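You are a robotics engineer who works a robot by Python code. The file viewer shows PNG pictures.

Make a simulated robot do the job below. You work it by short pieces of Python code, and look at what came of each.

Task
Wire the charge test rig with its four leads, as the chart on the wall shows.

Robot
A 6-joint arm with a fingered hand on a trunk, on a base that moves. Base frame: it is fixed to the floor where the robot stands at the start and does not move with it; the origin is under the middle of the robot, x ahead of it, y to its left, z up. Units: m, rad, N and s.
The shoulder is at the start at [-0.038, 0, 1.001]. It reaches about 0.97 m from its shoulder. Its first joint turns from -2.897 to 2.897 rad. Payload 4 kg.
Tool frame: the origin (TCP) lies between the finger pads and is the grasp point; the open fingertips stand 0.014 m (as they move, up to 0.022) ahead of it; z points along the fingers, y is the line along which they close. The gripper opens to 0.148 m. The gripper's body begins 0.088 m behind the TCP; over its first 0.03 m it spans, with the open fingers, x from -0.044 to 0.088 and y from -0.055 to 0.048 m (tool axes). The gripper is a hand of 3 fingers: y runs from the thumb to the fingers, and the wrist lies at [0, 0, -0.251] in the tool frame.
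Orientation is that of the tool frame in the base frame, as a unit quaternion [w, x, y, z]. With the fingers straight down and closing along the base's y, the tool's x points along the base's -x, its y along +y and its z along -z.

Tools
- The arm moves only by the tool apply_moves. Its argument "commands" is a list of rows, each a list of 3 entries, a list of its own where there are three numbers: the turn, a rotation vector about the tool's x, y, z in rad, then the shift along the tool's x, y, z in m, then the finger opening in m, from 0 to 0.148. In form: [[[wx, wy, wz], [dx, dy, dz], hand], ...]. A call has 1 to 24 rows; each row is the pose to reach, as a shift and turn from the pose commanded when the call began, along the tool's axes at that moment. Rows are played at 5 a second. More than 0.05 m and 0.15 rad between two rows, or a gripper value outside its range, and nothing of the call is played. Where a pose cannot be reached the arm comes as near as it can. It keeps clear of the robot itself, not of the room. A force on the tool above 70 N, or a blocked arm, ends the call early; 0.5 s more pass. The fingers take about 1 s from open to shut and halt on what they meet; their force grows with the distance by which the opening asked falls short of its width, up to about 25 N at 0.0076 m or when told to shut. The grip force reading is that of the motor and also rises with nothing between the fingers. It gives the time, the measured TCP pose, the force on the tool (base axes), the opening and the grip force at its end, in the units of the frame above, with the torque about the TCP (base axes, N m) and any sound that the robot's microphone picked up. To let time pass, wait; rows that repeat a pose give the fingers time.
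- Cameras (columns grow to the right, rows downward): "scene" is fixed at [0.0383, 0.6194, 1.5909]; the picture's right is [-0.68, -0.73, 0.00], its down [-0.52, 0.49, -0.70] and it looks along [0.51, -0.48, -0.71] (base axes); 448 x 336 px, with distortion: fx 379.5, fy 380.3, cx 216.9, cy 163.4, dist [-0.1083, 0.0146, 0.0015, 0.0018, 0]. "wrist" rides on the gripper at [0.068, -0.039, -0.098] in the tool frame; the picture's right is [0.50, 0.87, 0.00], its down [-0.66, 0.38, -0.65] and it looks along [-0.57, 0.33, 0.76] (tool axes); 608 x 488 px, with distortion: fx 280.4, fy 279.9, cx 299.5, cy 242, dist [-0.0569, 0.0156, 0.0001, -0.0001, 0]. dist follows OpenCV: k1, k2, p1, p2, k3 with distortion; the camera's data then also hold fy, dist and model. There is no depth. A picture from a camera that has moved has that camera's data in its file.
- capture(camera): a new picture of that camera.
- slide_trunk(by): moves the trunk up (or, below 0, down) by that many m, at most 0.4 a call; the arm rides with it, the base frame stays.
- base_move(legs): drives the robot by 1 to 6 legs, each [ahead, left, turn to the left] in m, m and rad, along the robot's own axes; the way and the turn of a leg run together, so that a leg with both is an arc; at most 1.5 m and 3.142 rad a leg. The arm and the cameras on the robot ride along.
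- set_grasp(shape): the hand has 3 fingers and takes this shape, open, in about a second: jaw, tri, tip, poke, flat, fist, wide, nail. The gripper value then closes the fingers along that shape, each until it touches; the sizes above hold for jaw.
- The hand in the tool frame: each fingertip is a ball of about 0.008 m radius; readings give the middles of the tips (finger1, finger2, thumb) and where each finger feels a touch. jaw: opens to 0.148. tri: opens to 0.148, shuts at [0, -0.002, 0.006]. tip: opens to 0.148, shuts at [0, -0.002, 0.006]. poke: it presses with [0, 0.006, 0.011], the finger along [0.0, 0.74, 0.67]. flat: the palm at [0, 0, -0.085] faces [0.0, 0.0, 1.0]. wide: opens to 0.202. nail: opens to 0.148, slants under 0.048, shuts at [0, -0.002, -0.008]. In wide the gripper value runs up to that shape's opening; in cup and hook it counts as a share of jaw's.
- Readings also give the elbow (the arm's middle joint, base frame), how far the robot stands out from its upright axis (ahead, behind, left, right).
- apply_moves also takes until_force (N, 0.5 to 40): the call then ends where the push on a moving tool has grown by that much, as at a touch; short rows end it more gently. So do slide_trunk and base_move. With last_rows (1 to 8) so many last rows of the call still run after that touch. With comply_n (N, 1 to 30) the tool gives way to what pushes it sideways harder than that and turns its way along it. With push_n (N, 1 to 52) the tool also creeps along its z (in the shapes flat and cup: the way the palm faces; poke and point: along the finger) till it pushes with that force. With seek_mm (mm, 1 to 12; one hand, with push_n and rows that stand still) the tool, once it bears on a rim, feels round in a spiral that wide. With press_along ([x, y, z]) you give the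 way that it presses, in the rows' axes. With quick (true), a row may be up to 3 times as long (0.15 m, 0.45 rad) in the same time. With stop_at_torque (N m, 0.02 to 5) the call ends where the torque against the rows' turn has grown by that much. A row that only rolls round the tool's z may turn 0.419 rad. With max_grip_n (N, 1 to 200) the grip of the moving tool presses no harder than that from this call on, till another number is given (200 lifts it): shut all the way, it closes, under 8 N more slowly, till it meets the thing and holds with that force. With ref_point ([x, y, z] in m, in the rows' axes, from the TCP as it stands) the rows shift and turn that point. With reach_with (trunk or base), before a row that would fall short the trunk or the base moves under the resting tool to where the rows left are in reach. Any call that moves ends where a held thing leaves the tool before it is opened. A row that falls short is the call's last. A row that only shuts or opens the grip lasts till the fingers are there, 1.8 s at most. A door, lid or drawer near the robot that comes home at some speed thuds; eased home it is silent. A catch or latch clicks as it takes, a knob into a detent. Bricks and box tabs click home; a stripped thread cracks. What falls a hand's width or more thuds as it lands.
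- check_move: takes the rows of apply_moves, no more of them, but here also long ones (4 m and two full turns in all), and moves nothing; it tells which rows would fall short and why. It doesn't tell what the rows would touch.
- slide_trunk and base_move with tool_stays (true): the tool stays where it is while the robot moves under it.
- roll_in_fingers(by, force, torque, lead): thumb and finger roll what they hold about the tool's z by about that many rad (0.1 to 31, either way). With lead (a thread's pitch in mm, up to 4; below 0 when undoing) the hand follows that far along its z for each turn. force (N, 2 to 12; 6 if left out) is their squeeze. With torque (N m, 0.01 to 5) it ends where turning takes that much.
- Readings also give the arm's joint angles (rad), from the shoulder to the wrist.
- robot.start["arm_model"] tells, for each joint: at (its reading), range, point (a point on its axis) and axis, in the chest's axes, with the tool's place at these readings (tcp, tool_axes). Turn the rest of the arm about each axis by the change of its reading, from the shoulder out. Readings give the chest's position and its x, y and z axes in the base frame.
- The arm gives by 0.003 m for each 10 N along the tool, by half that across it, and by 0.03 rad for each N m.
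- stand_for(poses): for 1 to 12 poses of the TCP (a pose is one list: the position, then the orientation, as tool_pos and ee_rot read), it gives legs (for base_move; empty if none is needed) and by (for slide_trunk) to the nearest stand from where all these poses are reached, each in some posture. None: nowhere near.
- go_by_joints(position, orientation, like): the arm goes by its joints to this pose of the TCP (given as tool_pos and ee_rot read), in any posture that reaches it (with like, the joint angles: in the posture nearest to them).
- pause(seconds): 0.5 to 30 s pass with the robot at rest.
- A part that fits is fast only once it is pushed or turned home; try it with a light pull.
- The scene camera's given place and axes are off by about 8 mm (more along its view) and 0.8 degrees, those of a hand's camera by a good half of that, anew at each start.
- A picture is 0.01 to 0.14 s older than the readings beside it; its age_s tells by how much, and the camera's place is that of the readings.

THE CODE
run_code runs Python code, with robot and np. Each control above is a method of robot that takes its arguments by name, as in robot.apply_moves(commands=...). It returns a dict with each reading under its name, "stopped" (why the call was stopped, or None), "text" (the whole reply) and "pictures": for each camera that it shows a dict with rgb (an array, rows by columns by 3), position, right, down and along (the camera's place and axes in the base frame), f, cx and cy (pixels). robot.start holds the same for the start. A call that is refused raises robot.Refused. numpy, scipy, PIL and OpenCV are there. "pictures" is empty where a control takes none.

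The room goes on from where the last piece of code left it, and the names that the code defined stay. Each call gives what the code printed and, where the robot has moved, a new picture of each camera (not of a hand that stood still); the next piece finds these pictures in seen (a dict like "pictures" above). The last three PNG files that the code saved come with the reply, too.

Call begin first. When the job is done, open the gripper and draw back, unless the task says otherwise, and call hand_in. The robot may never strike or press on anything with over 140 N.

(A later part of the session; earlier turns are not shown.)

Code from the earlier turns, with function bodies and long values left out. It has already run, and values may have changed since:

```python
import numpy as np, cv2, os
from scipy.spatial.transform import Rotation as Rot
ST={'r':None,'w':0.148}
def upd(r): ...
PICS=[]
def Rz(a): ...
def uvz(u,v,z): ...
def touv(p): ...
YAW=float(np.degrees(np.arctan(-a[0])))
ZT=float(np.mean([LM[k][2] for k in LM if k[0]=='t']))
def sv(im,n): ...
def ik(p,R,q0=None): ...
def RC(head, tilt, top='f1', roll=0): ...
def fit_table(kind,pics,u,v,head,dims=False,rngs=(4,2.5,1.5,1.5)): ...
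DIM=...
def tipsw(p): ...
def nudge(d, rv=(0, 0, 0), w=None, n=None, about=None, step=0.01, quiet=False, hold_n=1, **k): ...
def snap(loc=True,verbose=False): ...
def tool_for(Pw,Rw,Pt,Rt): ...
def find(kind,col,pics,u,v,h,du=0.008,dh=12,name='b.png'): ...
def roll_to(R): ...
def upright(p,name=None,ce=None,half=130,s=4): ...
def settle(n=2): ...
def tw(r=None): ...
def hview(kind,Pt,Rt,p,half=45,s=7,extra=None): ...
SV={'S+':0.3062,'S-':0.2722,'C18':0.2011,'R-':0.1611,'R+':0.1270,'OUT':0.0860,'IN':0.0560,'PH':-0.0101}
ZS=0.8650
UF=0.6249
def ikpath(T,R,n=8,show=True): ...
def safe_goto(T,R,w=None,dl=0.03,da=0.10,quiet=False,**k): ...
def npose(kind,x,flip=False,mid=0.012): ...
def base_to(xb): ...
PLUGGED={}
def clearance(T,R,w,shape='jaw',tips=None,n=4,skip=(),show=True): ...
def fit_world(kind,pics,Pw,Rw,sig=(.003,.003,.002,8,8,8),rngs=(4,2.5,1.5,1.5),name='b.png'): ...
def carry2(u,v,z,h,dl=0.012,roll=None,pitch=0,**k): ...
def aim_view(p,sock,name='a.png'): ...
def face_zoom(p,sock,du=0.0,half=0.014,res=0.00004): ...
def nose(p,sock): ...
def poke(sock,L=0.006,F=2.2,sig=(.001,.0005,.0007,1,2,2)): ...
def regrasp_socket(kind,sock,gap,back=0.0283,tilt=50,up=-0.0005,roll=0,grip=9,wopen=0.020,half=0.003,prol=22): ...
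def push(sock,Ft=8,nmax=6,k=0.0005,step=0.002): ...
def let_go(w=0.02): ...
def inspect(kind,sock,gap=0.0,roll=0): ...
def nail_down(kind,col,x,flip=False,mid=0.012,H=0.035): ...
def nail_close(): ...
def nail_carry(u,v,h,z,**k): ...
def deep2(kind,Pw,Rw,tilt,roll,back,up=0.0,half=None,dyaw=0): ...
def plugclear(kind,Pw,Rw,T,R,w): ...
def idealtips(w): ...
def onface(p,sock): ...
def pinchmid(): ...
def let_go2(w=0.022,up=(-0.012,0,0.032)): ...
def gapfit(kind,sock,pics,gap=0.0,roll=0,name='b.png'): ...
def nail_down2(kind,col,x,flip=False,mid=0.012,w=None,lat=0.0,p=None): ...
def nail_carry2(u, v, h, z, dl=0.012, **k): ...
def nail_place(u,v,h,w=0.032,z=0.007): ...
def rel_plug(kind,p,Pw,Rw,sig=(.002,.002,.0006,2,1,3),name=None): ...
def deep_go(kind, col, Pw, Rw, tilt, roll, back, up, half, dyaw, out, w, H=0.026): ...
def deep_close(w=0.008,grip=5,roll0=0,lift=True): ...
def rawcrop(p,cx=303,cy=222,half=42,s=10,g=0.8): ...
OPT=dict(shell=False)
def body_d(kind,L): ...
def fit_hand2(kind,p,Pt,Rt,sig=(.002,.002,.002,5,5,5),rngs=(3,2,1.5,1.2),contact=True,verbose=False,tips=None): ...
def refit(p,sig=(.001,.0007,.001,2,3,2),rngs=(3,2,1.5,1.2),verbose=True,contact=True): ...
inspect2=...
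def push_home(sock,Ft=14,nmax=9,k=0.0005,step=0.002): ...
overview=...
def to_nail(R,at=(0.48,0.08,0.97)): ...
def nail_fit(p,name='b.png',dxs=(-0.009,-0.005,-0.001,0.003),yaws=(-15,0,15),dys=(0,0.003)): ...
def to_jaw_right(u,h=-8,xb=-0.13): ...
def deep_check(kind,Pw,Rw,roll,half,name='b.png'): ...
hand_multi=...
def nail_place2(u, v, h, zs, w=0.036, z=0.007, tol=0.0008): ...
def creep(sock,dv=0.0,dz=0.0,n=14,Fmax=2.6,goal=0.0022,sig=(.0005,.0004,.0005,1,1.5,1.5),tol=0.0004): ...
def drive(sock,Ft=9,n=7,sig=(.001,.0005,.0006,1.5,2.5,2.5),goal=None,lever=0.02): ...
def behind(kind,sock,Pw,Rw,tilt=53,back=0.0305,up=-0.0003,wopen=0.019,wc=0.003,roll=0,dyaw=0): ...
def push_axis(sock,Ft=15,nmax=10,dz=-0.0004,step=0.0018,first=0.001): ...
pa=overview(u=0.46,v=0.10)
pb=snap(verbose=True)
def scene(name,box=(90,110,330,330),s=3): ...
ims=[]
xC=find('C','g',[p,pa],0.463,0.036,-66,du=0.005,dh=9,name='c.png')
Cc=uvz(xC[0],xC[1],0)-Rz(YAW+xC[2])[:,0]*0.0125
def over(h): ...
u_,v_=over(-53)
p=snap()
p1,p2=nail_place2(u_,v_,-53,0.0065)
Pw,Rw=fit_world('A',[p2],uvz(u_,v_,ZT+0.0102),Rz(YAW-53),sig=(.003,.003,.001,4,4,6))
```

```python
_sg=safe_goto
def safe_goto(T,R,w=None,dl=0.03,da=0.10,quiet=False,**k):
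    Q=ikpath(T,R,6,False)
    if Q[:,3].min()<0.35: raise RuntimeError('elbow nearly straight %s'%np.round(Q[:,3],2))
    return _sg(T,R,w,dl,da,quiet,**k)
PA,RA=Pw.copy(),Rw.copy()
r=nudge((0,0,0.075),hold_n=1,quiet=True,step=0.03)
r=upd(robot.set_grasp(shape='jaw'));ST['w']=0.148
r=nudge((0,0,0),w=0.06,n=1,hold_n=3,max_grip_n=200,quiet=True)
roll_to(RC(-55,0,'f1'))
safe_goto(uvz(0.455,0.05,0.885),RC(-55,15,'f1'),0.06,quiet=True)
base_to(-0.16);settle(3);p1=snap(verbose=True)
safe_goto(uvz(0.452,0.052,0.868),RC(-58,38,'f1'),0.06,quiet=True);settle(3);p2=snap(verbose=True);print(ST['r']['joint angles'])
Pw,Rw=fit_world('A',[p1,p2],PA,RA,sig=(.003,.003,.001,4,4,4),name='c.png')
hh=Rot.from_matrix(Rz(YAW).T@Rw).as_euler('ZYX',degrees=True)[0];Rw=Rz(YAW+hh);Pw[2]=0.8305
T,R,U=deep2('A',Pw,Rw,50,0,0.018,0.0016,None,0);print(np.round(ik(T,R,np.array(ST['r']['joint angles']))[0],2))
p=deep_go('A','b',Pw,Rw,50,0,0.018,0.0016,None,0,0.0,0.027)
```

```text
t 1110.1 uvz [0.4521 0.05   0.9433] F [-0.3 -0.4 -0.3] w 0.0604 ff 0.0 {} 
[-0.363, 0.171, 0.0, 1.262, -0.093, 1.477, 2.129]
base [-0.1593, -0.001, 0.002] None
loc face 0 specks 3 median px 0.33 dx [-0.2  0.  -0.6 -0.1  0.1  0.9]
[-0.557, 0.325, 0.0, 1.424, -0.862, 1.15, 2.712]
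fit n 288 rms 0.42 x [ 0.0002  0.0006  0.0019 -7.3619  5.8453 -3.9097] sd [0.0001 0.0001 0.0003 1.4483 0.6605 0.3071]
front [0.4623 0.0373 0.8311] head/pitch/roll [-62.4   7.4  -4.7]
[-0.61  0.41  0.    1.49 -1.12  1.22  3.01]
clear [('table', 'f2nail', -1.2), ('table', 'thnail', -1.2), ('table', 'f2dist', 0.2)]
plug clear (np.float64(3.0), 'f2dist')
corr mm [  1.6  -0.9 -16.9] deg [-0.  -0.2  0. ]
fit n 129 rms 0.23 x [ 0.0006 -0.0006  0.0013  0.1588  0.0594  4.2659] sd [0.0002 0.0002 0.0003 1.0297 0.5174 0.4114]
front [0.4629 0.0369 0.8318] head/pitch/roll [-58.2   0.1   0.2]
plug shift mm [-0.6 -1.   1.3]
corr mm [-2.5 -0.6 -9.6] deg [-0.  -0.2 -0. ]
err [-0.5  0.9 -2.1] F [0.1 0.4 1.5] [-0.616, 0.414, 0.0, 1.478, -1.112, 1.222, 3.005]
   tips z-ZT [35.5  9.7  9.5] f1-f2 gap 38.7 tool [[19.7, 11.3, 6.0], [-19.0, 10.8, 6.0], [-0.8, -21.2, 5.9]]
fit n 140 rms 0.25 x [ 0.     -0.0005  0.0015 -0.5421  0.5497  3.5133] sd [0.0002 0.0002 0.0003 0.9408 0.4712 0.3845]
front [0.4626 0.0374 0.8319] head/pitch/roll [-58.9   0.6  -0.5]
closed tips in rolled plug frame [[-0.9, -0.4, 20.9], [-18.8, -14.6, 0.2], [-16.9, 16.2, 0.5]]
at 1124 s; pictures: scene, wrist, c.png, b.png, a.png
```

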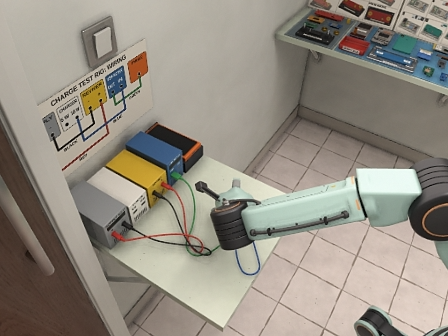

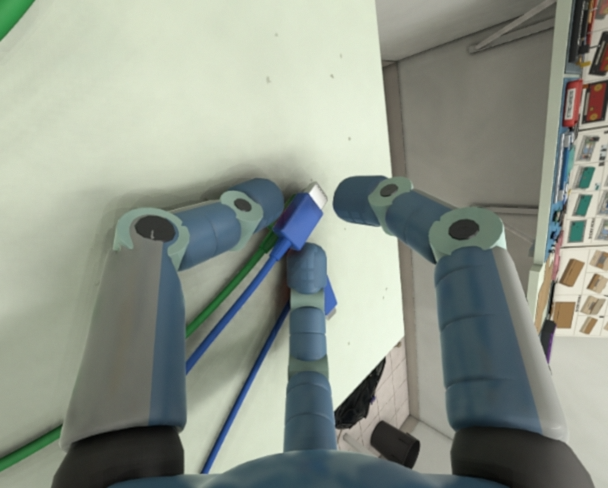

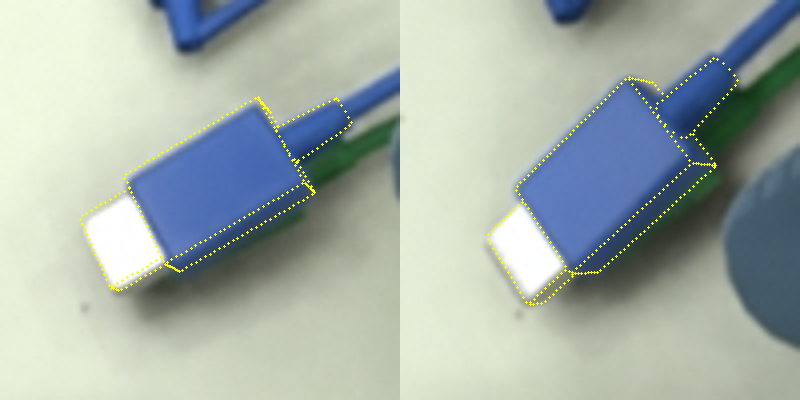

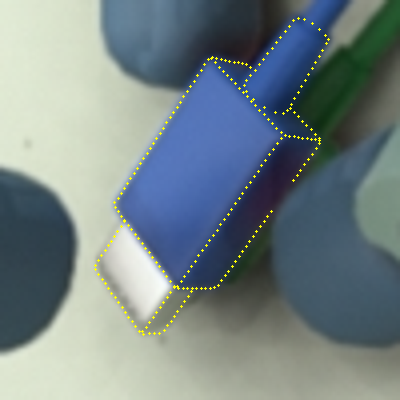

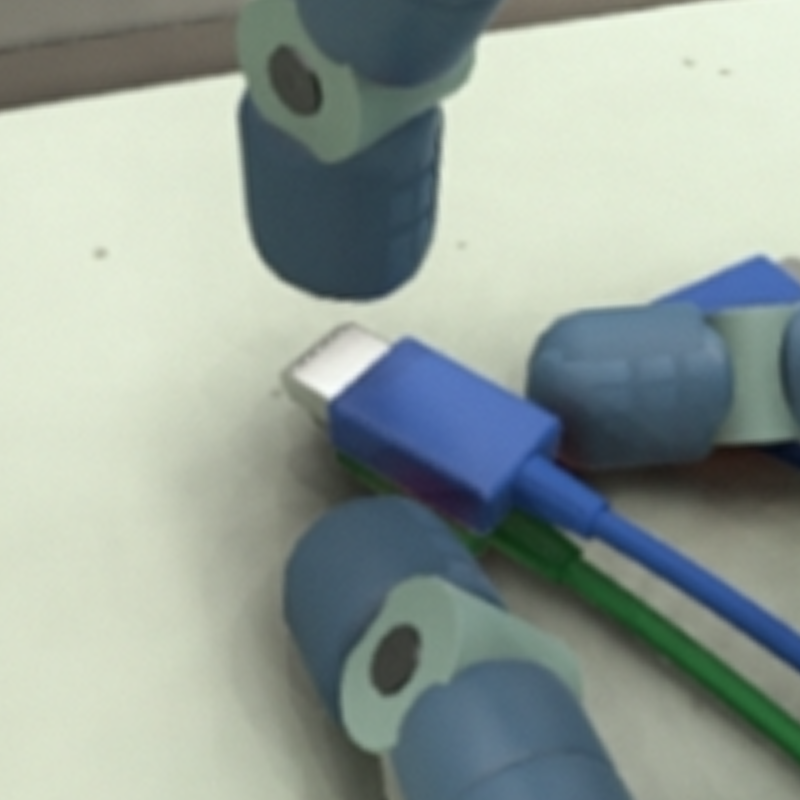

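```python
r=nudge((0,0,0.0004),n=1,hold_n=1,quiet=True)
p=deep_close(w=0.011,grip=6);a0=upright(p,half=100,s=3.5)
r=nudge((0.002,0,0.014),(0,0,3),step=0.003,hold_n=2);tw();p=snap()
OPT['shell']=True
out=hand_multi(p,rolls=(-6,4),dxs=(-0.001,),dzs=(-0.002,0.0005),dys=(0,),yaws=(0,))
sv(np.hstack([a0,upright(p,half=100,s=3.5)]),'a.png')
```

```text
t 1126.8 uvz [0.4523 0.0528 0.8405] F [-0.1 -0.   0.2] w 0.0152 ff 6.2 {'touch': [[0.0011, 0.0057, 0.0112], [-0.0095, 0.0051, 0.0049], [-0.0015, -0.0096, 0.0063]]} 
   tips z-ZT [23.9 13.5 11.2] f1-f2 gap 17.9 tool [[5.6, 2.7, 2.0], [-10.8, 9.2, 5.2], [-0.2, -14.5, 5.5]]
t 1128.9 uvz [0.4531 0.0533 0.855 ] F [ 0.2  0.1 -0.1] w 0.0152 ff 6.1 {'touch': [[0.0013, 0.0061, 0.0115], [-0.0089, 0.0045, 0.006], [-0.0022, -0.0098, 0.0061]]} 
   tips z-ZT [38.4 27.9 25.7] f1-f2 gap 17.9 tool [[5.6, 2.7, 2.0], [-10.8, 9.2, 5.2], [-0.2, -14.5, 5.5]]
0.57 plug front uvz [0.4632 0.0382 0.8456] head/pitch(down+)/roll [-54.9   5.8  -3.1] 
 tips in plug frame mm [[-13.1, -0.1, 11.2], [-17.7, -12.9, -0.5], [-16.8, 13.1, -1.2]]
0.57 plug front uvz [0.4632 0.0381 0.8455] head/pitch(down+)/roll [-55.    5.8  -3.5] 
 tips in plug frame mm [[-13.2, -0.1, 11.3], [-17.8, -12.8, -0.6], [-16.9, 13.1, -1.1]]
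at 1129 s; pictures: scene, wrist, b.png, a.png
```

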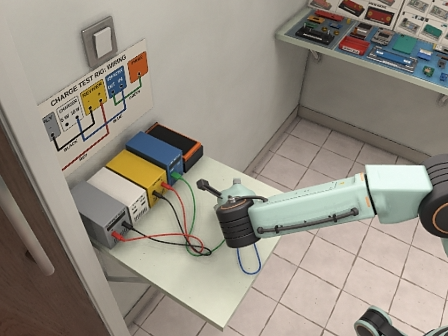

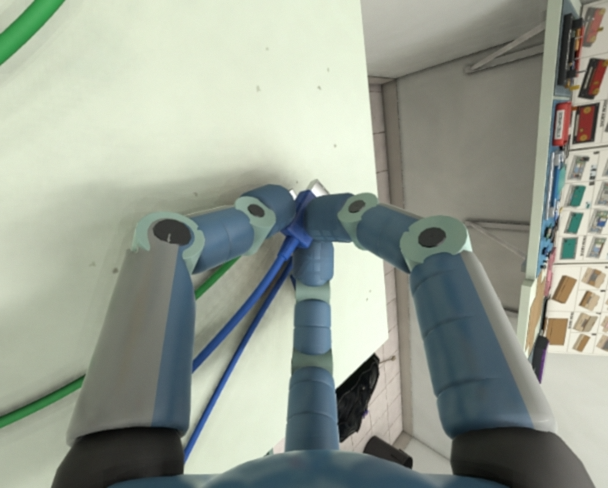

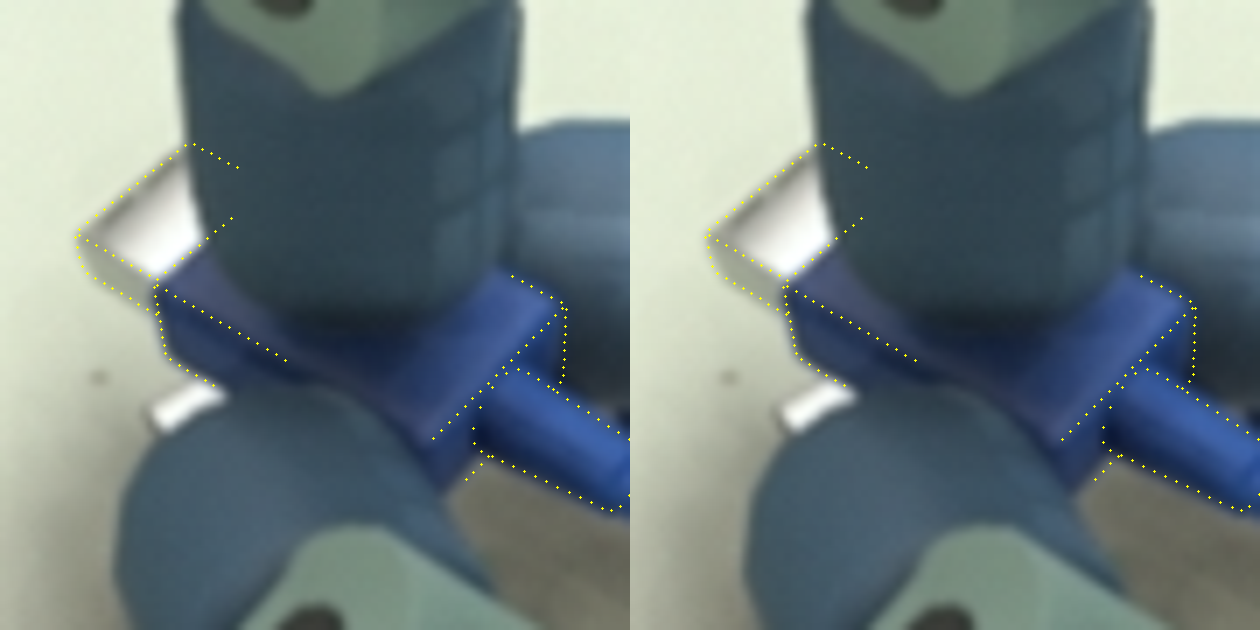

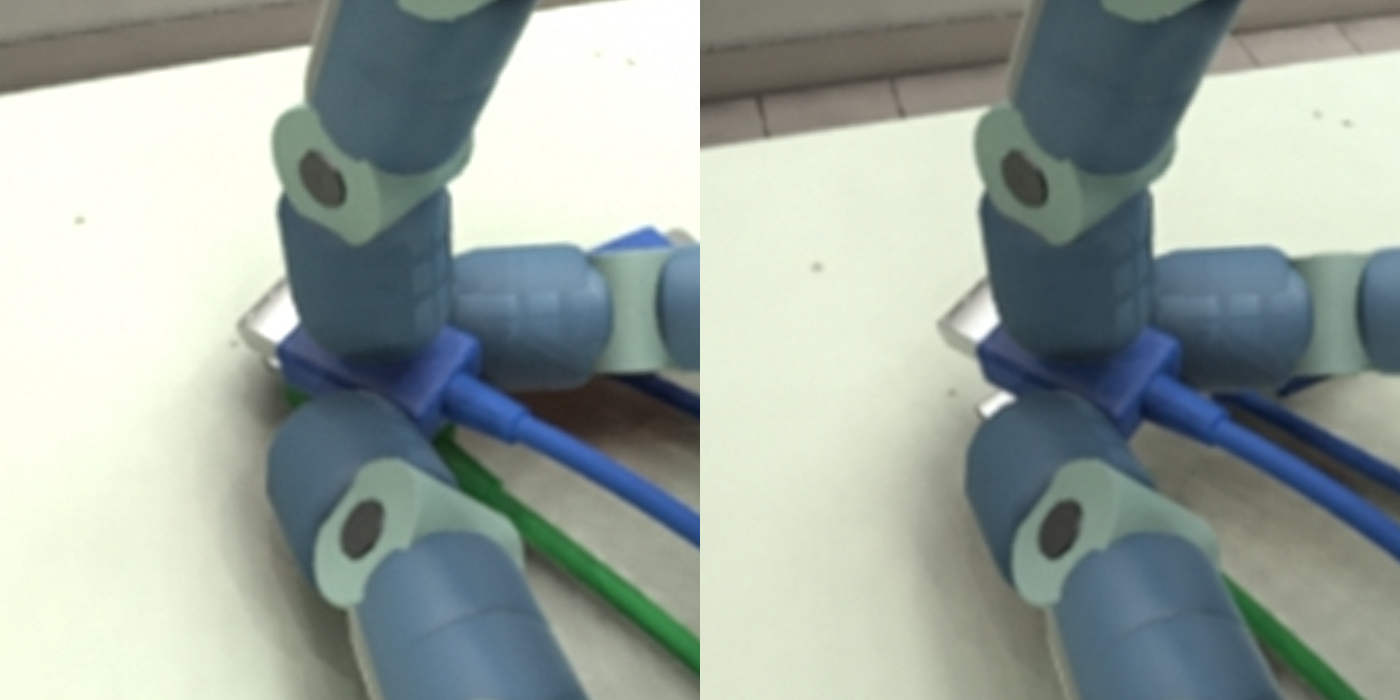

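```python
xx,_=fit_table('A',[pb,pa],0.3954,-0.0188,182.5,dims=True);print(dict(zip(DIM['A'],np.round(xx[3:]*1000,1))))
for (u,v,z,h) in ((0.485,0.055,0.885,-42),(0.53,0.125,0.915,-20),(0.575,0.195,0.905,-3)):
    carry2(u,v,z,h,dl=0.01,roll=-1,pitch=5,quiet=True);p=snap();refit(p,sig=(.001,.0007,.001,3,4,4));print(ST['r']['joint angles'],ST['r']['finger_force'])
sv(np.ascontiguousarray(hview('A',ST['Pt'],ST['Rt'],p,s=7)),'b.png')
```

```text
fit n 276 rms 0.29 x [  0.3956  -0.0187 182.1036   0.0227   0.0147   0.0079   0.0086   0.0113   0.0028] sd [0.0001 0.0001 0.1853 0.0001 0.0001 0.0002 0.0002 0.0002 0.0006]
{'L': np.float64(22.7), 'W': np.float64(14.7), 'H': np.float64(7.9), 'S': np.float64(8.6), 'Ws': np.float64(11.3), 'Hs': np.float64(2.8)}
fit2 n 147 score 0.59 x [ 0.1 -0.  -0.1] [-0.6  0.2 -0.2] sd [0.24 0.26 0.38] [1.1 0.5 0.4] tip d [7.6 5.5 5.7]
plug front uvz [0.4857 0.0539 0.8856] head/pitch(down+)/roll [-42.1   5.3  -1.6] 
 tips in plug frame mm [[-13.2, -0.2, 11.3], [-17.7, -12.9, -0.6], [-16.9, 13.1, -1.0]]
[-0.618, 0.271, 0.0, 1.564, -1.178, 1.023, 2.847] 6.0
fit2 n 145 score 0.62 x [ 0.1  0.1 -0.2] [-2.1  0.4 -0.6] sd [0.24 0.26 0.39] [1.2 0.5 0.4] tip d [7.8 5.5 5.6]
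plug front uvz [0.5302 0.124  0.9128] head/pitch(down+)/roll [-20.6   5.2  -3.4] 
 tips in plug frame mm [[-13.4, -0.7, 11.5], [-17.7, -12.9, -0.9], [-17.1, 13.0, -0.3]]
[-0.632, 0.243, 0.0, 1.532, -1.154, 0.756, 2.555] 6.3
fit2 n 146 score 0.56 x [0.1 0.1 0.1] [-3.5 -2.1  0.7] sd [0.25 0.25 0.4 ] [1.4 0.5 0.4] tip d [7.6 5.5 5.6]
plug front uvz [0.5753 0.1957 0.907 ] head/pitch(down+)/roll [-2.   2.8 -4.2] 
 tips in plug frame mm [[-13.1, -1.5, 11.2], [-18.0, -12.9, -1.7], [-17.1, 13.0, 0.4]]
[-0.609, 0.318, 0.0, 1.429, -0.976, 0.494, 2.229] 6.2
at 1134 s; pictures: scene, wrist, b.png
```

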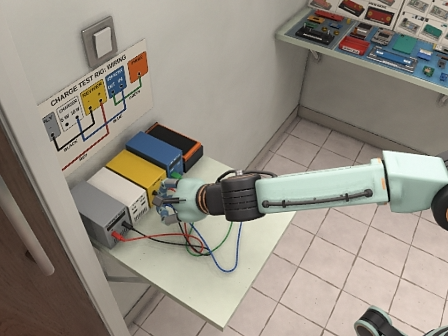

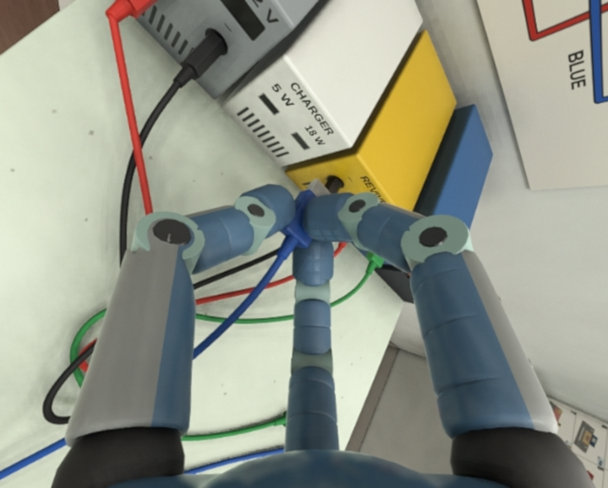

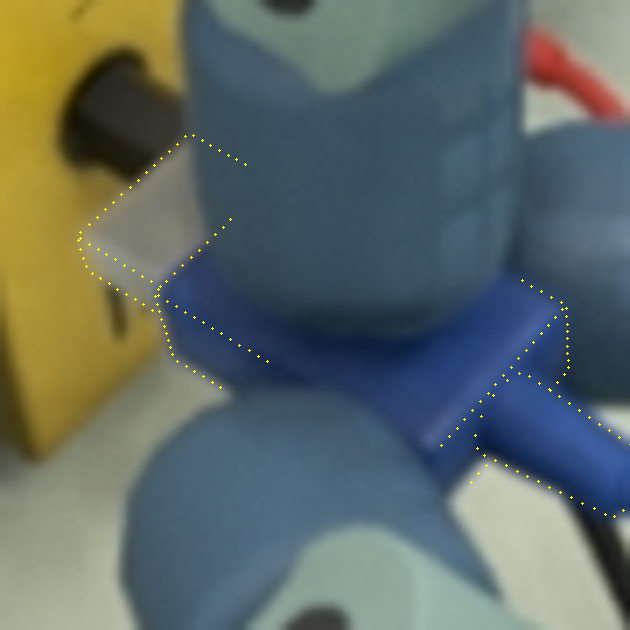

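```python
ST['croll']=0
T,R=tool_for(uvz(UF-0.005,SV['C18'],ZS),Rz(YAW),ST['Pt'],ST['Rt']);clearance(T,R,0,tips=ST['r']['fingertips'])
carry2(UF-0.0092-0.008,SV['C18'],ZS+0.002,0,dl=0.008);settle(3)
p=snap(verbose=True);refit(p,sig=(.001,.0007,.001,4,4,4));aim_view(p,'C18')
```

```text
clear [('tailR-', 'f2mid', 8.1), ('tailR-', 'f2dist', 8.9), ('charger', 'f1nail', 9.5), ('charger', 'f1dist', 9.9)]
t 1136.3 uvz [0.5934 0.2009 0.874 ] F [-0.9  0.7  0.2] w 0.0156 ff 6.0 {'touch': [None, [-0.0084, 0.0041, 0.005], [-0.0015, -0.0102, 0.006]]} 
loc face 32 specks 3 median px 0.15 dx [ 0.4  0.1 -0.7 -0.3 -0.7  0.1]
fit2 n 147 score 0.52 x [-0.   0.   0.2] [-0.8  0.2 -0.4] sd [0.24 0.23 0.44] [1.5 0.6 0.4] tip d [7.4 5.5 5.5]
plug front uvz [0.6127 0.2008 0.8671] head/pitch(down+)/roll [-0.4  0.4 -0.8] 
 tips in plug frame mm [[-13.1, -1.6, 11.1], [-17.8, -12.9, -2.0], [-17.1, 12.9, 0.4]]
nose gap/dv/dz mm [-3.05 -0.4   2.01]
at 1137 s; pictures: scene, wrist, a.png
```

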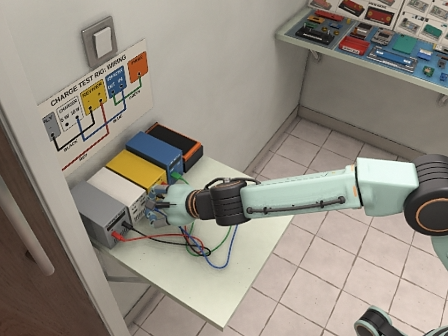

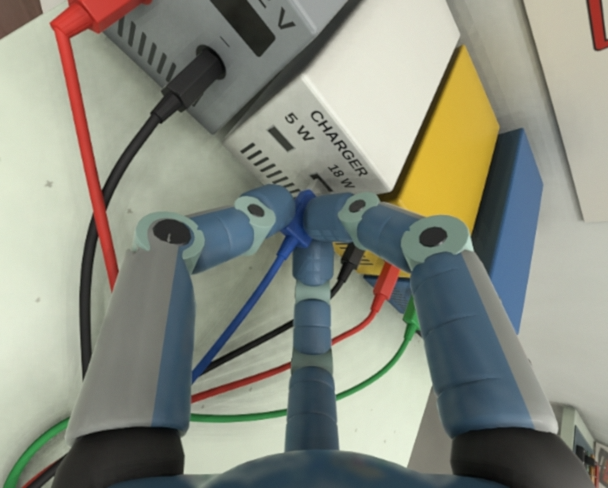

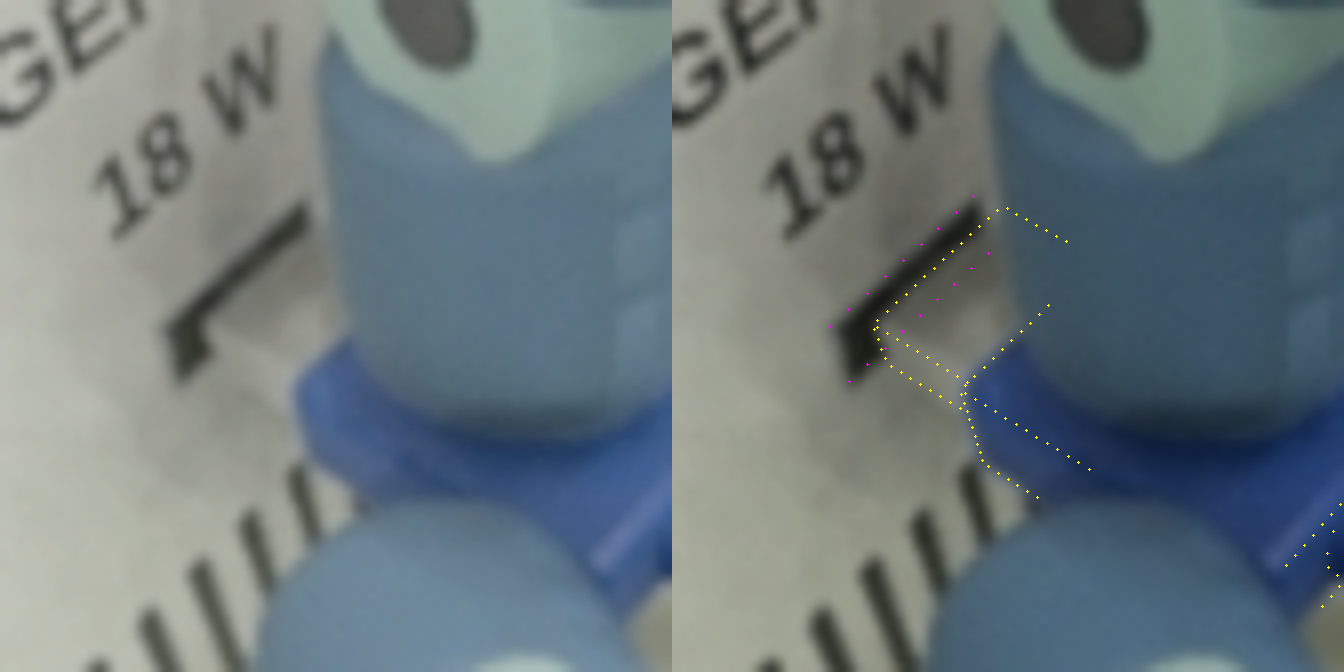

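```python
OPT['shell']=False
p,ok=creep('C18',0.0003,0.0007,n=12,tol=0.0006);aim_view(p,'C18')
```

```text
d [ 1.2  0.5 -1.1] F [ 0.1 -0.2  0.4] nose [-2.77  1.29  0.33] [ 0.3 -0.4 -1. ]
d [ 1.2 -0.8  0.3] F [-0.8  0.2  0.1] nose [-1.84 -0.4   0.44] [ 0.2 -0.5 -1.1]
d [1.  0.6 0.2] F [-0.5  0.3 -0.2] nose [-0.77  0.48  0.34] [ 0.4 -0.1 -1.3]
d [ 0.8 -0.1  0.2] F [-0.7  0.2  0. ] nose [-0.43 -0.06  0.21] [ 0.8  0.5 -1.5]
d [0.8 0.2 0.2] F [-1.3 -0.2 -0.4] nose [-0.15  0.04  0.24] [-0.2  0.5 -1.7]
d [0.8 0.1 0.2] F [-1.3  0.2  0. ] nose [-0.04 -0.16  0.2 ] [ 0.8  1.  -1.8]
d [0.8 0.2 0.2] F [-2.1  0.5 -0.2] nose [ 0.66 -0.06  0.21] [ 0.8  1.2 -1.9]
d [ 0.9  0.2 -0.1] F [-2.5 -0.2 -0.4] nose [0.82 0.04 0.37] [-0.3  1.9 -2.1]
d [ 0.9 -0.1 -0.1] F [-3.3  0.2 -0.1] nose [1.73 0.23 0.63] [-0.6  2.3 -2.4]
d [ 0.9  0.1 -0. ] F [-5.1 -0.4 -0.3] nose [2.02 0.12 0.34] [-1.4  2.1 -2.5]
nose gap/dv/dz mm [2.02 0.12 0.34]
at 1146 s; pictures: scene, wrist, a.png
```

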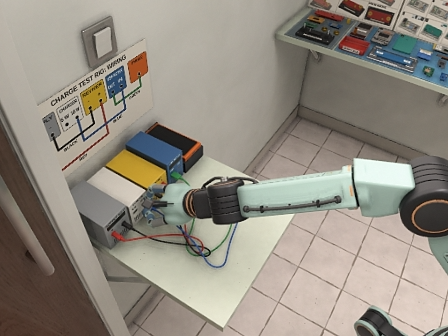

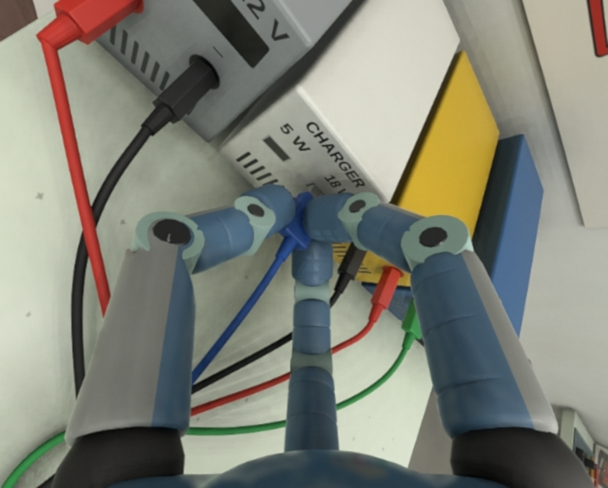

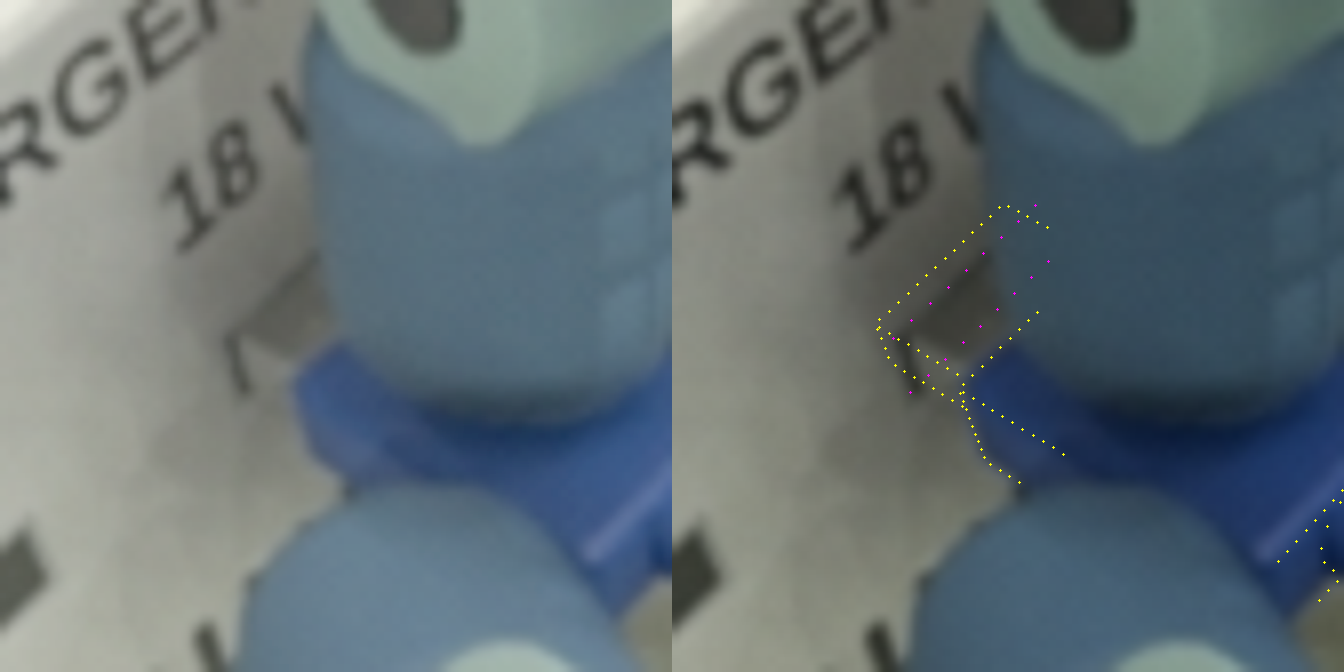

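```python
p=drive('C18',9,6)
def ease(sock,Fp=1.0,emin=0.0022):
    for i in range(8):
        F=touv(ST['r'].get('mean force',ST['r']['wrist_force']))
        if F[0]>Fp*0.7: break
        r=nudge((max(-0.0015,(F[0]-Fp)*0.00035),F[1]*0.0003,F[2]*0.0003),n=2,hold_n=3,quiet=True);p=snap();refit(p,sig=(.001,.0005,.0006,1.5,2.5,2.5),verbose=False);e,N,Rw,o=nose(p,sock)
        print('F',np.round(touv(r['mean force']),1),'nose',np.round(e*1000,2),np.round(Rot.from_matrix(Rz(YAW).T@Rw).as_euler('ZYX',degrees=True),1))
        if e[0]<emin: return False
    return touv(ST['r']['mean force'])[0]>Fp*0.7
ok=ease('C18');print(ok)
if ok:
    r=nudge((-0.0004,0,0),w=0.0205,n=1,hold_n=4,max_grip_n=200)
    r=nudge((-0.008,0,0.005),hold_n=0,quiet=True);r=nudge((-0.006,0,0.03),hold_n=1,quiet=True)
    g=inspect2('A','C18',0.0055,0)
    Pw,Rw=fit_world('A',PICS[-2:],uvz(UF-g,SV['C18'],ZS),Rz(YAW),sig=(.002,.002,.002,4,6,6))
    print('nose',np.round((touv(Pw+Rw[:,0]*0.0092)-[UF,SV['C18'],ZS])*1000,1),'rear',np.round((touv(Pw-Rw[:,0]*0.0233)-[UF,SV['C18'],ZS])*1000,1))
```

```text
d [ 1.2 -0.5 -0.6] F [-7.   0.3 -0.1] nose [2.   0.15 0.26] [-1.4  2.6 -2.2] tips [[-16.9, -2.8], [-16.1, 0.5]] []
d [ 1.  -0.2 -0.6] F [-7.6  0.2 -0.3] nose [2.94 0.23 0.25] [-1.3  2.4 -2.3] tips [[-16.7, -2.9], [-15.8, 0.5]] []
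d [ 0.7 -0.2 -0.6] F [-7.5  0.8  0.1] nose [3.04 0.18 0.22] [-1.5  0.8 -2.6] tips [[-16.6, -3.1], [-15.7, 0.4]] []
d [ 0.7 -0.1 -0.1] F [-8.2  0.7  0.1] nose [3.35 0.2  0.47] [-2.1 -0.3 -2.6] tips [[-16.3, -3.1], [-15.7, 0.4]] []
d [ 0.4 -0.2  0.1] F [-7.7  0.6 -0.2] nose [3.29 0.25 0.53] [-2.1 -0.3 -2.7] tips [[-16.2, -3.2], [-15.6, 0.3]] []
d [ 0.7 -0.3 -0. ] F [-8.4  0.6 -0.2] nose [3.66 0.14 0.34] [-1.8 -0.  -3. ] tips [[-15.9, -3.0], [-15.1, 0.6]] []
F [-5.2  0.5  0.8] nose [3.59 0.15 0.42] [-2.6 -0.8 -3. ]
F [-3.3  0.5  0.2] nose [3.56 0.18 0.45] [-1.7 -0.7 -3.1]
F [-2.1  1.2  1.1] nose [3.71 0.07 0.24] [-0.6 -0.7 -3.5]
F [ 1.  -0.1  0.8] nose [3.55 0.23 0.47] [-1.4 -0.7 -3.8]
True
t 1158.9 uvz [0.6006 0.1995 0.8717] F [0.4 0.4 0.3] w 0.0194 ff 0.0 {} 
fit n 288 rms 0.29 x [ 0.0003  0.0003 -0.0003  0.363  -0.325  -0.719 ] sd [0.     0.     0.0001 0.8354 0.1869 0.1383]
front [0.6197 0.2013 0.8648] head/pitch/roll [-0.7 -0.3  0.4]
gap mm 5.17
fit n 287 rms 0.25 x [ 0.0002 -0.     -0.0011  1.4462 -1.2032 -1.1822] sd [0.0001 0.0001 0.0002 1.3936 0.7144 0.3361]
front [0.6199 0.2008 0.8641] head/pitch/roll [-1.2 -1.2  1.5]
nose [ 4.2 -0.5 -0.7] rear [-28.3   0.2  -1.3]
at 1166 s; pictures: scene, wrist, a.png, b.png
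```

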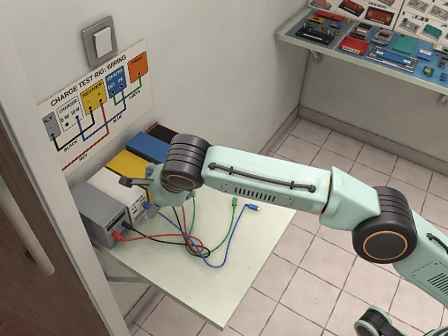

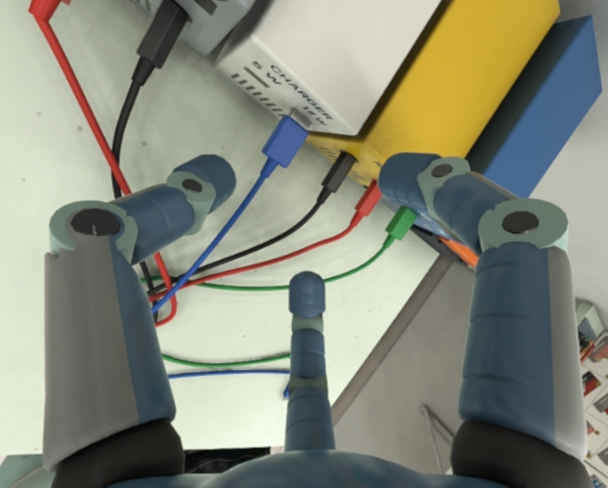

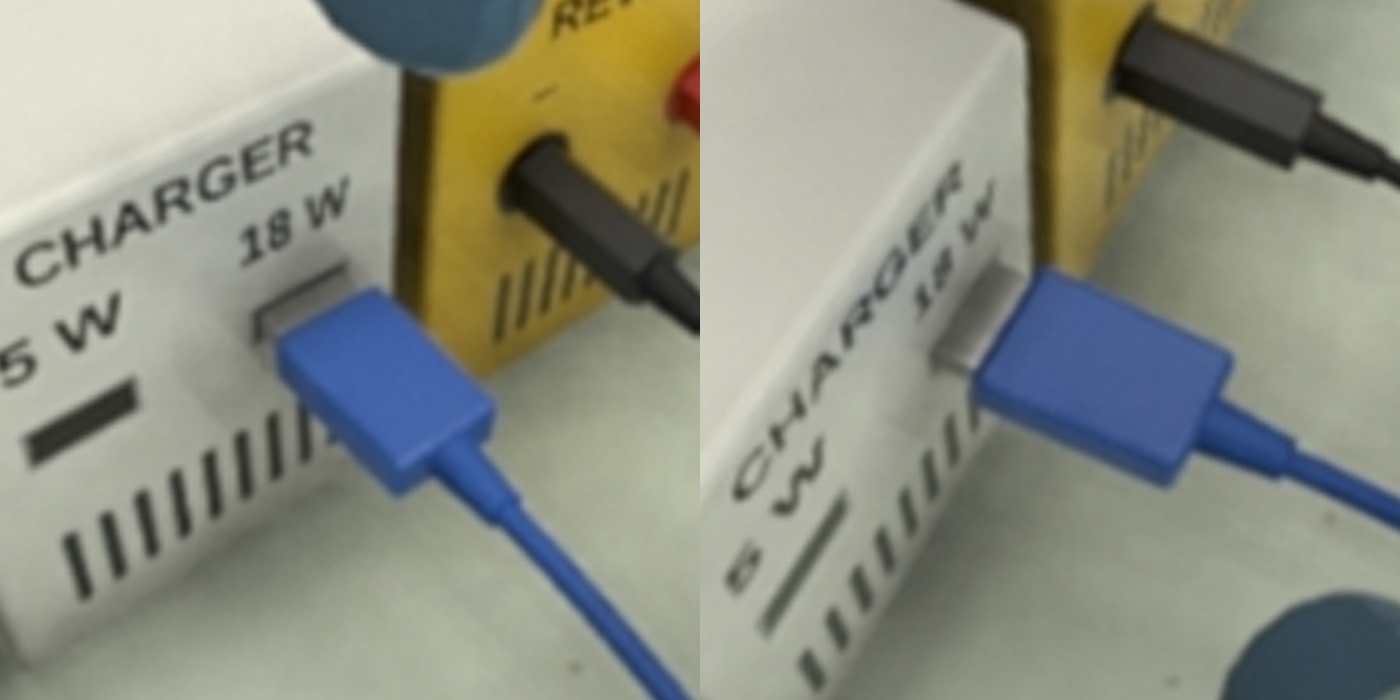

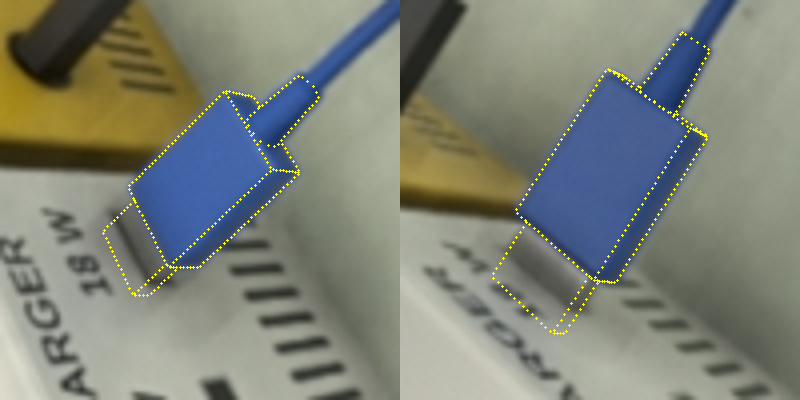

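```python
Pw=Pw+np.array([0,0,0.0005])
p=behind('A','C18',Pw,Rw)
p,heard=push_axis('C18')
if heard:
    let_go();g=inspect2('A','C18',0.0004,0);PLUGGED['C18']='A'
    safe_goto(uvz(0.48,0.14,0.94),RC(-15,30,'f1'),0.07,quiet=True)
    base_to(-0.07);pa=overview(u=0.44,v=0.10)
else: sv(upright(p,half=90,s=4),'a.png')
```

```text
clear [('tailR-', 'f2dist', 12.4), ('charger', 'f1dist', 13.3), ('charger', 'f1nail', 13.4)]
corr mm [  2.8  -0.6 -12.7] deg [-0.1 -0.1 -0.1]
corr mm [  2.6   1.  -10.9] deg [ 0.4  0.2 -0.1]
corr mm [ 0.6 -0.5 -1.4] deg [-0.3  0.3 -0. ]
t 1175.0 uvz [0.5864 0.2006 0.8712] F [ 0.1 -0.3  0.6] w 0.0047 ff 2.9 {'touch': [[0.0064, 0.0018, 0.0135], [-0.006, 0.005, 0.0141], None]} 
fit2 n 89 score 0.52 x [-0.5 -0.3 -0.4] [ 0.5 -1.3  1.8] sd [0.63 0.43 0.64] [1.4 2.1 1.5] tip d [7.4 7.8 7.8]
plug front uvz [0.6194 0.201  0.8646] head/pitch(down+)/roll [ 0.6 -2.6  1.9] 
 tips in plug frame mm [[-21.7, 0.1, 11.0], [-31.1, -8.0, 0.8], [-31.1, 8.7, 0.3]]
d [1.  0.1 0.5] F [-2.6 -0.8  0.4] mid [-35.7   0.1  -1.3] gap 15.7 nose [2.7 1.1 1.1] [ 0.3 -2.6  1.4] []
d [ 1.  -0.2  0.6] F [-3.5 -0.1  0.1] mid [-35.2  -0.   -1. ] gap 15.7 nose [2.6 1.2 1.2] [ 0.8 -2.   2.2] []
d [ 1.8 -0.   0.4] F [-8.8  0.4  0.2] mid [-33.8  -0.1  -2. ] gap 15.7 nose [3.  1.  0.9] [-0.2 -2.7  2.2] []
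d [1.8 0.2 1. ] F [-8.9  0.2 -0.3] mid [-33.6   0.   -0.4] gap 15.7 nose [2.5 1.6 2.2] [ 0.2 -2.7  2.6] []
d [ 1.8  0.  -0.1] F [-8.4  1.   0.3] mid [-31.5  -0.1  -1.4] gap 16.9 nose [5.5 1.  1.3] [ 0.1 -2.8  3. ] []
d [1.8 0.2 0.7] F [-9.4  0.2  0.3] mid [-29.8   0.6  -0.1] gap 16.9 nose [6.4 1.7 2.5] [ 0.2 -2.5  3.5] ['heard: snap']
d [ 1.8 -0.3 -0.1] F [-11.9  -0.3   0.2] mid [-29.2   0.6   0.3] gap 16.7 nose [6.6 1.7 2.5] [ 0.1 -2.5  3.7] []
t 1187.0 uvz [0.5921 0.2015 0.8747] F [0.2 0.  0. ] w 0.0202 ff 0.1 {} 
fit n 287 rms 0.28 x [-0.0001  0.0002 -0.0001  0.6354 -0.145  -0.4191] sd [0.     0.     0.0001 0.7987 0.181  0.1361]
front [0.6244 0.2012 0.865 ] head/pitch/roll [-0.4 -0.1  0.6]
gap mm 0.54
base [-0.0775, 0.0019, 0.009] None
loc face 6 specks 4 median px 0.08 dx [-0.   0.1  0.1 -0.6  0.2  1.2]
at 1200 s; pictures: scene, wrist, b.png, a.png, c.png
```

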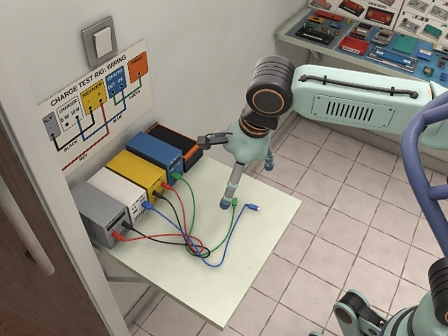

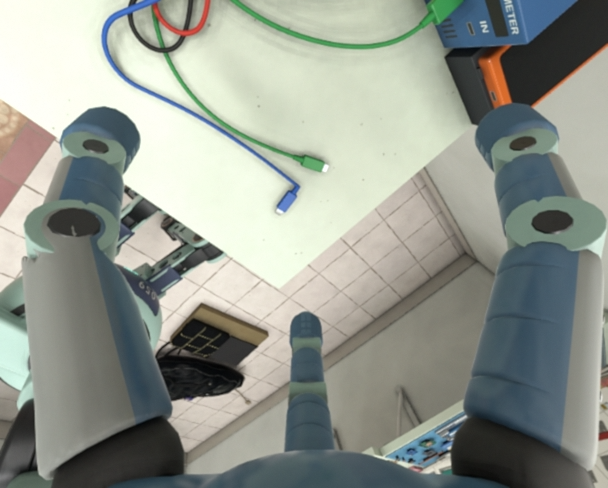

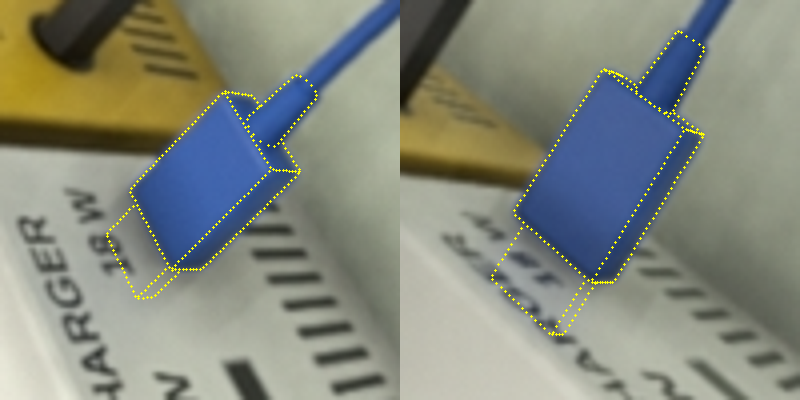

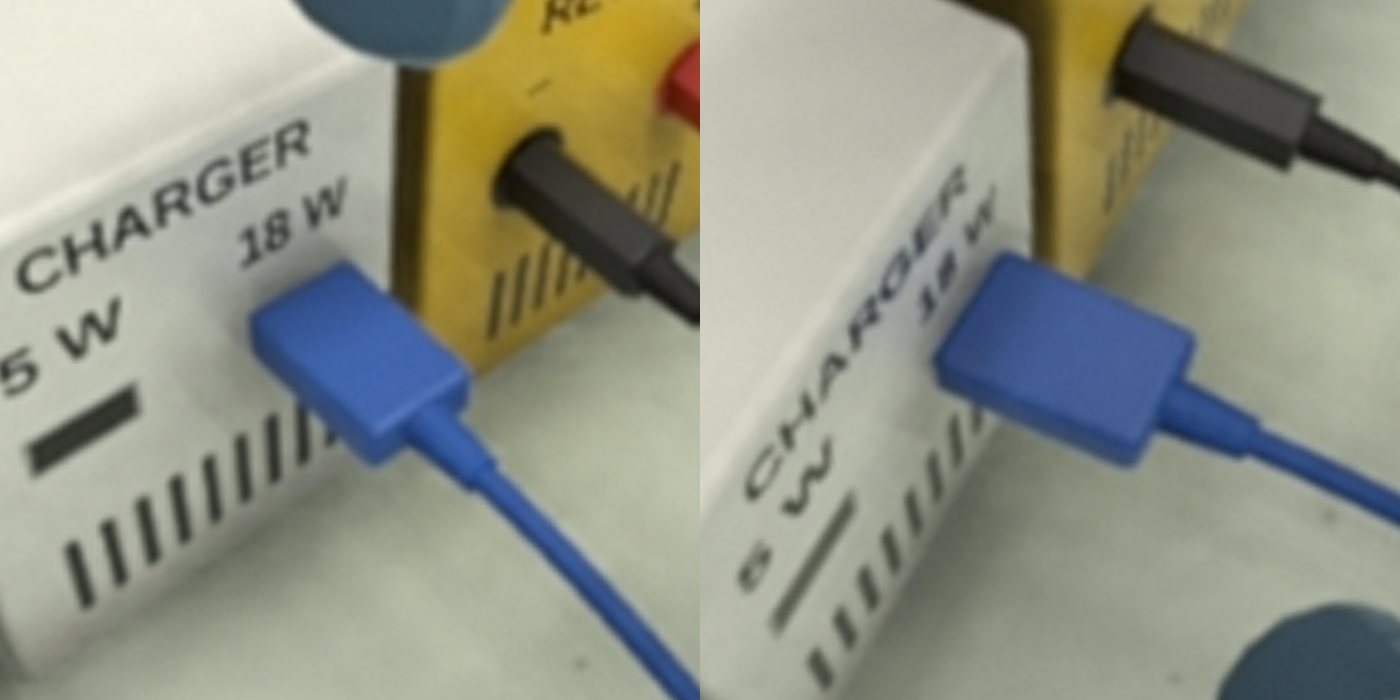

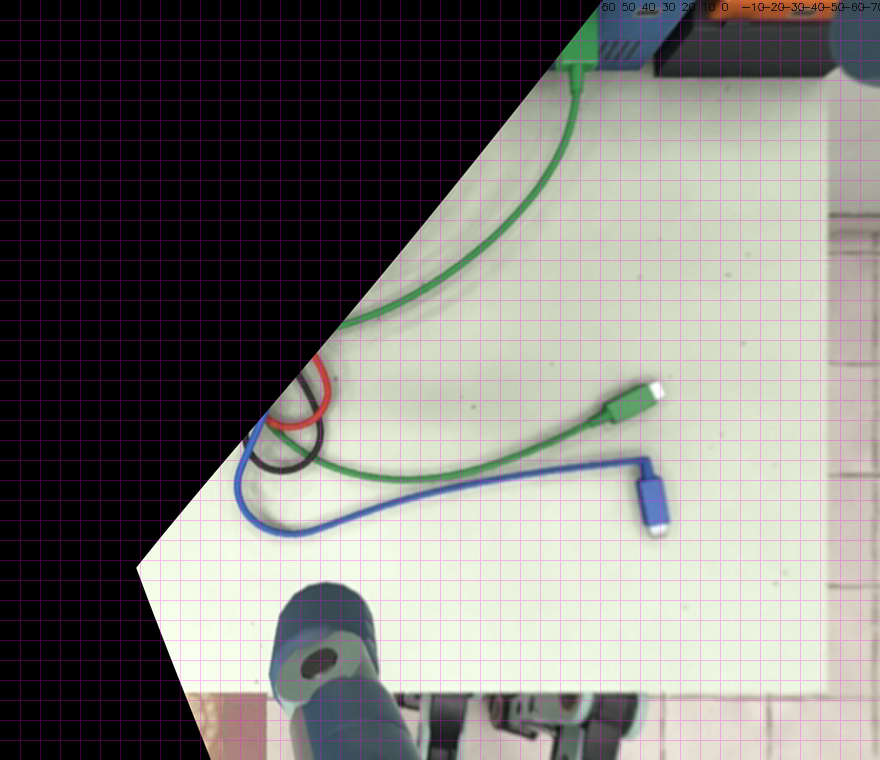

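```python
x=find('C','b',[pa],0.400,0.032,190,du=0.006,dh=12);print(x)
xC=find('C','g',[pa],0.463,0.036,-64,du=0.004,dh=9,name=None);print(xC)
T,R,w=npose('C',x,False);clearance(T,R,w,'nail',skip=('table',))
to_nail(R,(0.42,0.05,0.96))
safe_goto(T+[0,0,0.045],R,0.04,quiet=True);settle(3);pb=snap(verbose=True)
x=find('C','b',[pb,pa],*x,du=0.003,dh=6);print(x,ST['r']['joint angles'])
p=nail_down2('C','b',x,False,0.0118,None,0.0,pb)
print(np.round(tipsw(p),4))
if tipsw(p)[:,2].mean()-ZT<0.0092:
    p=nail_close();nail_fit(p)
else: sv(upright(p,half=110,s=4),'a.png')
```

```text
fit n 123 rms 0.23 x [  0.3986   0.0323 191.0463] sd [0.0001 0.0001 0.4359]
[  0.3986   0.0323 191.0463]
fit n 123 rms 0.24 x [  0.4634   0.0359 -63.5386] sd [0.0001 0.0001 0.3247]
[  0.4634   0.0359 -63.5386]
clear [('tailOUT', 'cam', 104.6), ('tailR+', 'cam', 109.0), ('plugOUT', 'cam', 114.9), ('plugR+', 'cam', 117.9)]
t 1205.4 uvz [0.4192 0.0482 0.9585] F [-0.6 -0.6 -0.3] w 0.0395 ff 0.0 {} 
[-0.361, 0.096, 0.0, 1.328, -0.089, 1.484, 1.499]
fit n 245 rms 0.28 x [  0.3982   0.0326 190.3973] sd [0.0001 0.0001 0.2079]
[  0.3982   0.0326 190.3973] [-0.298, 0.099, 0.0, 1.588, -0.07, 1.222, 1.456]
corr mm [ -1.1   0.  -22. ] deg [-0.4 -0.2 -0.7]
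corr mm [-0.3  1.  -3.5] deg [ 0.3 -0.3 -0.2]
t 1215.9 uvz [0.4108 0.0339 0.8197] F [-0.4  0.3  0.2] w 0.0293 ff 0.1 {'touch': [None, None, [0.0004, -0.0223, 0.0005]], 'stopped in row 23': "the force on the tool changed by as much as was asked; the commanded pose now lies on the row's line, as far along as the tool got"} STOP:stopped in row 23: the force on the tool changed by as much as was asked; the commanded pose now lies on the row's line, as far along as the tool got
   tips z-ZT [7.4 7.2 8. ] f1-f2 gap 40.0 tool [[19.6, 10.9, -7.7], [-20.4, 12.4, -7.6], [0.1, -23.3, -8.4]]
tcp true [0.8 2.8 0. ]
[[0.4326 0.0259 0.8279]
 [0.3935 0.0175 0.8277]
 [0.4074 0.0562 0.8285]]
t 1218.6 uvz [0.411  0.032  0.8183] F [-0.1  0.2  2.7] w 0.0172 ff 4.9 {'touch': [[0.0102, 0.0036, -0.0072], [-0.0114, 0.0006, -0.0044], [-0.0017, -0.012, -0.006]]} 
t 1219.7 uvz [0.4115 0.0326 0.8269] F [-0.1  0.3  0.4] w 0.016 ff 3.6 {'touch': [[0.0085, 0.0033, -0.0076], [-0.0117, -0.0003, -0.0047], [-0.0014, -0.0103, -0.007]]} 
   tips z-ZT [16.  15.6 14.6] f1-f2 gap 26.5 tool [[13.3, 8.2, -9.1], [-13.2, 7.1, -8.8], [0.2, -15.5, -7.8]]
scores [0.49, 0.49, 0.47, 0.38, 0.35]
plug front uvz [0.3973 0.0356 0.8303] head/pitch(down+)/roll [-175.1    3.3   -1.2] 
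 tips in plug frame mm [[-28.9, 10.9, 4.2], [-2.5, 12.2, 5.4], [-13.7, -11.5, 3.3]]
at 1220 s; pictures: scene, wrist, a.png, b.png
```

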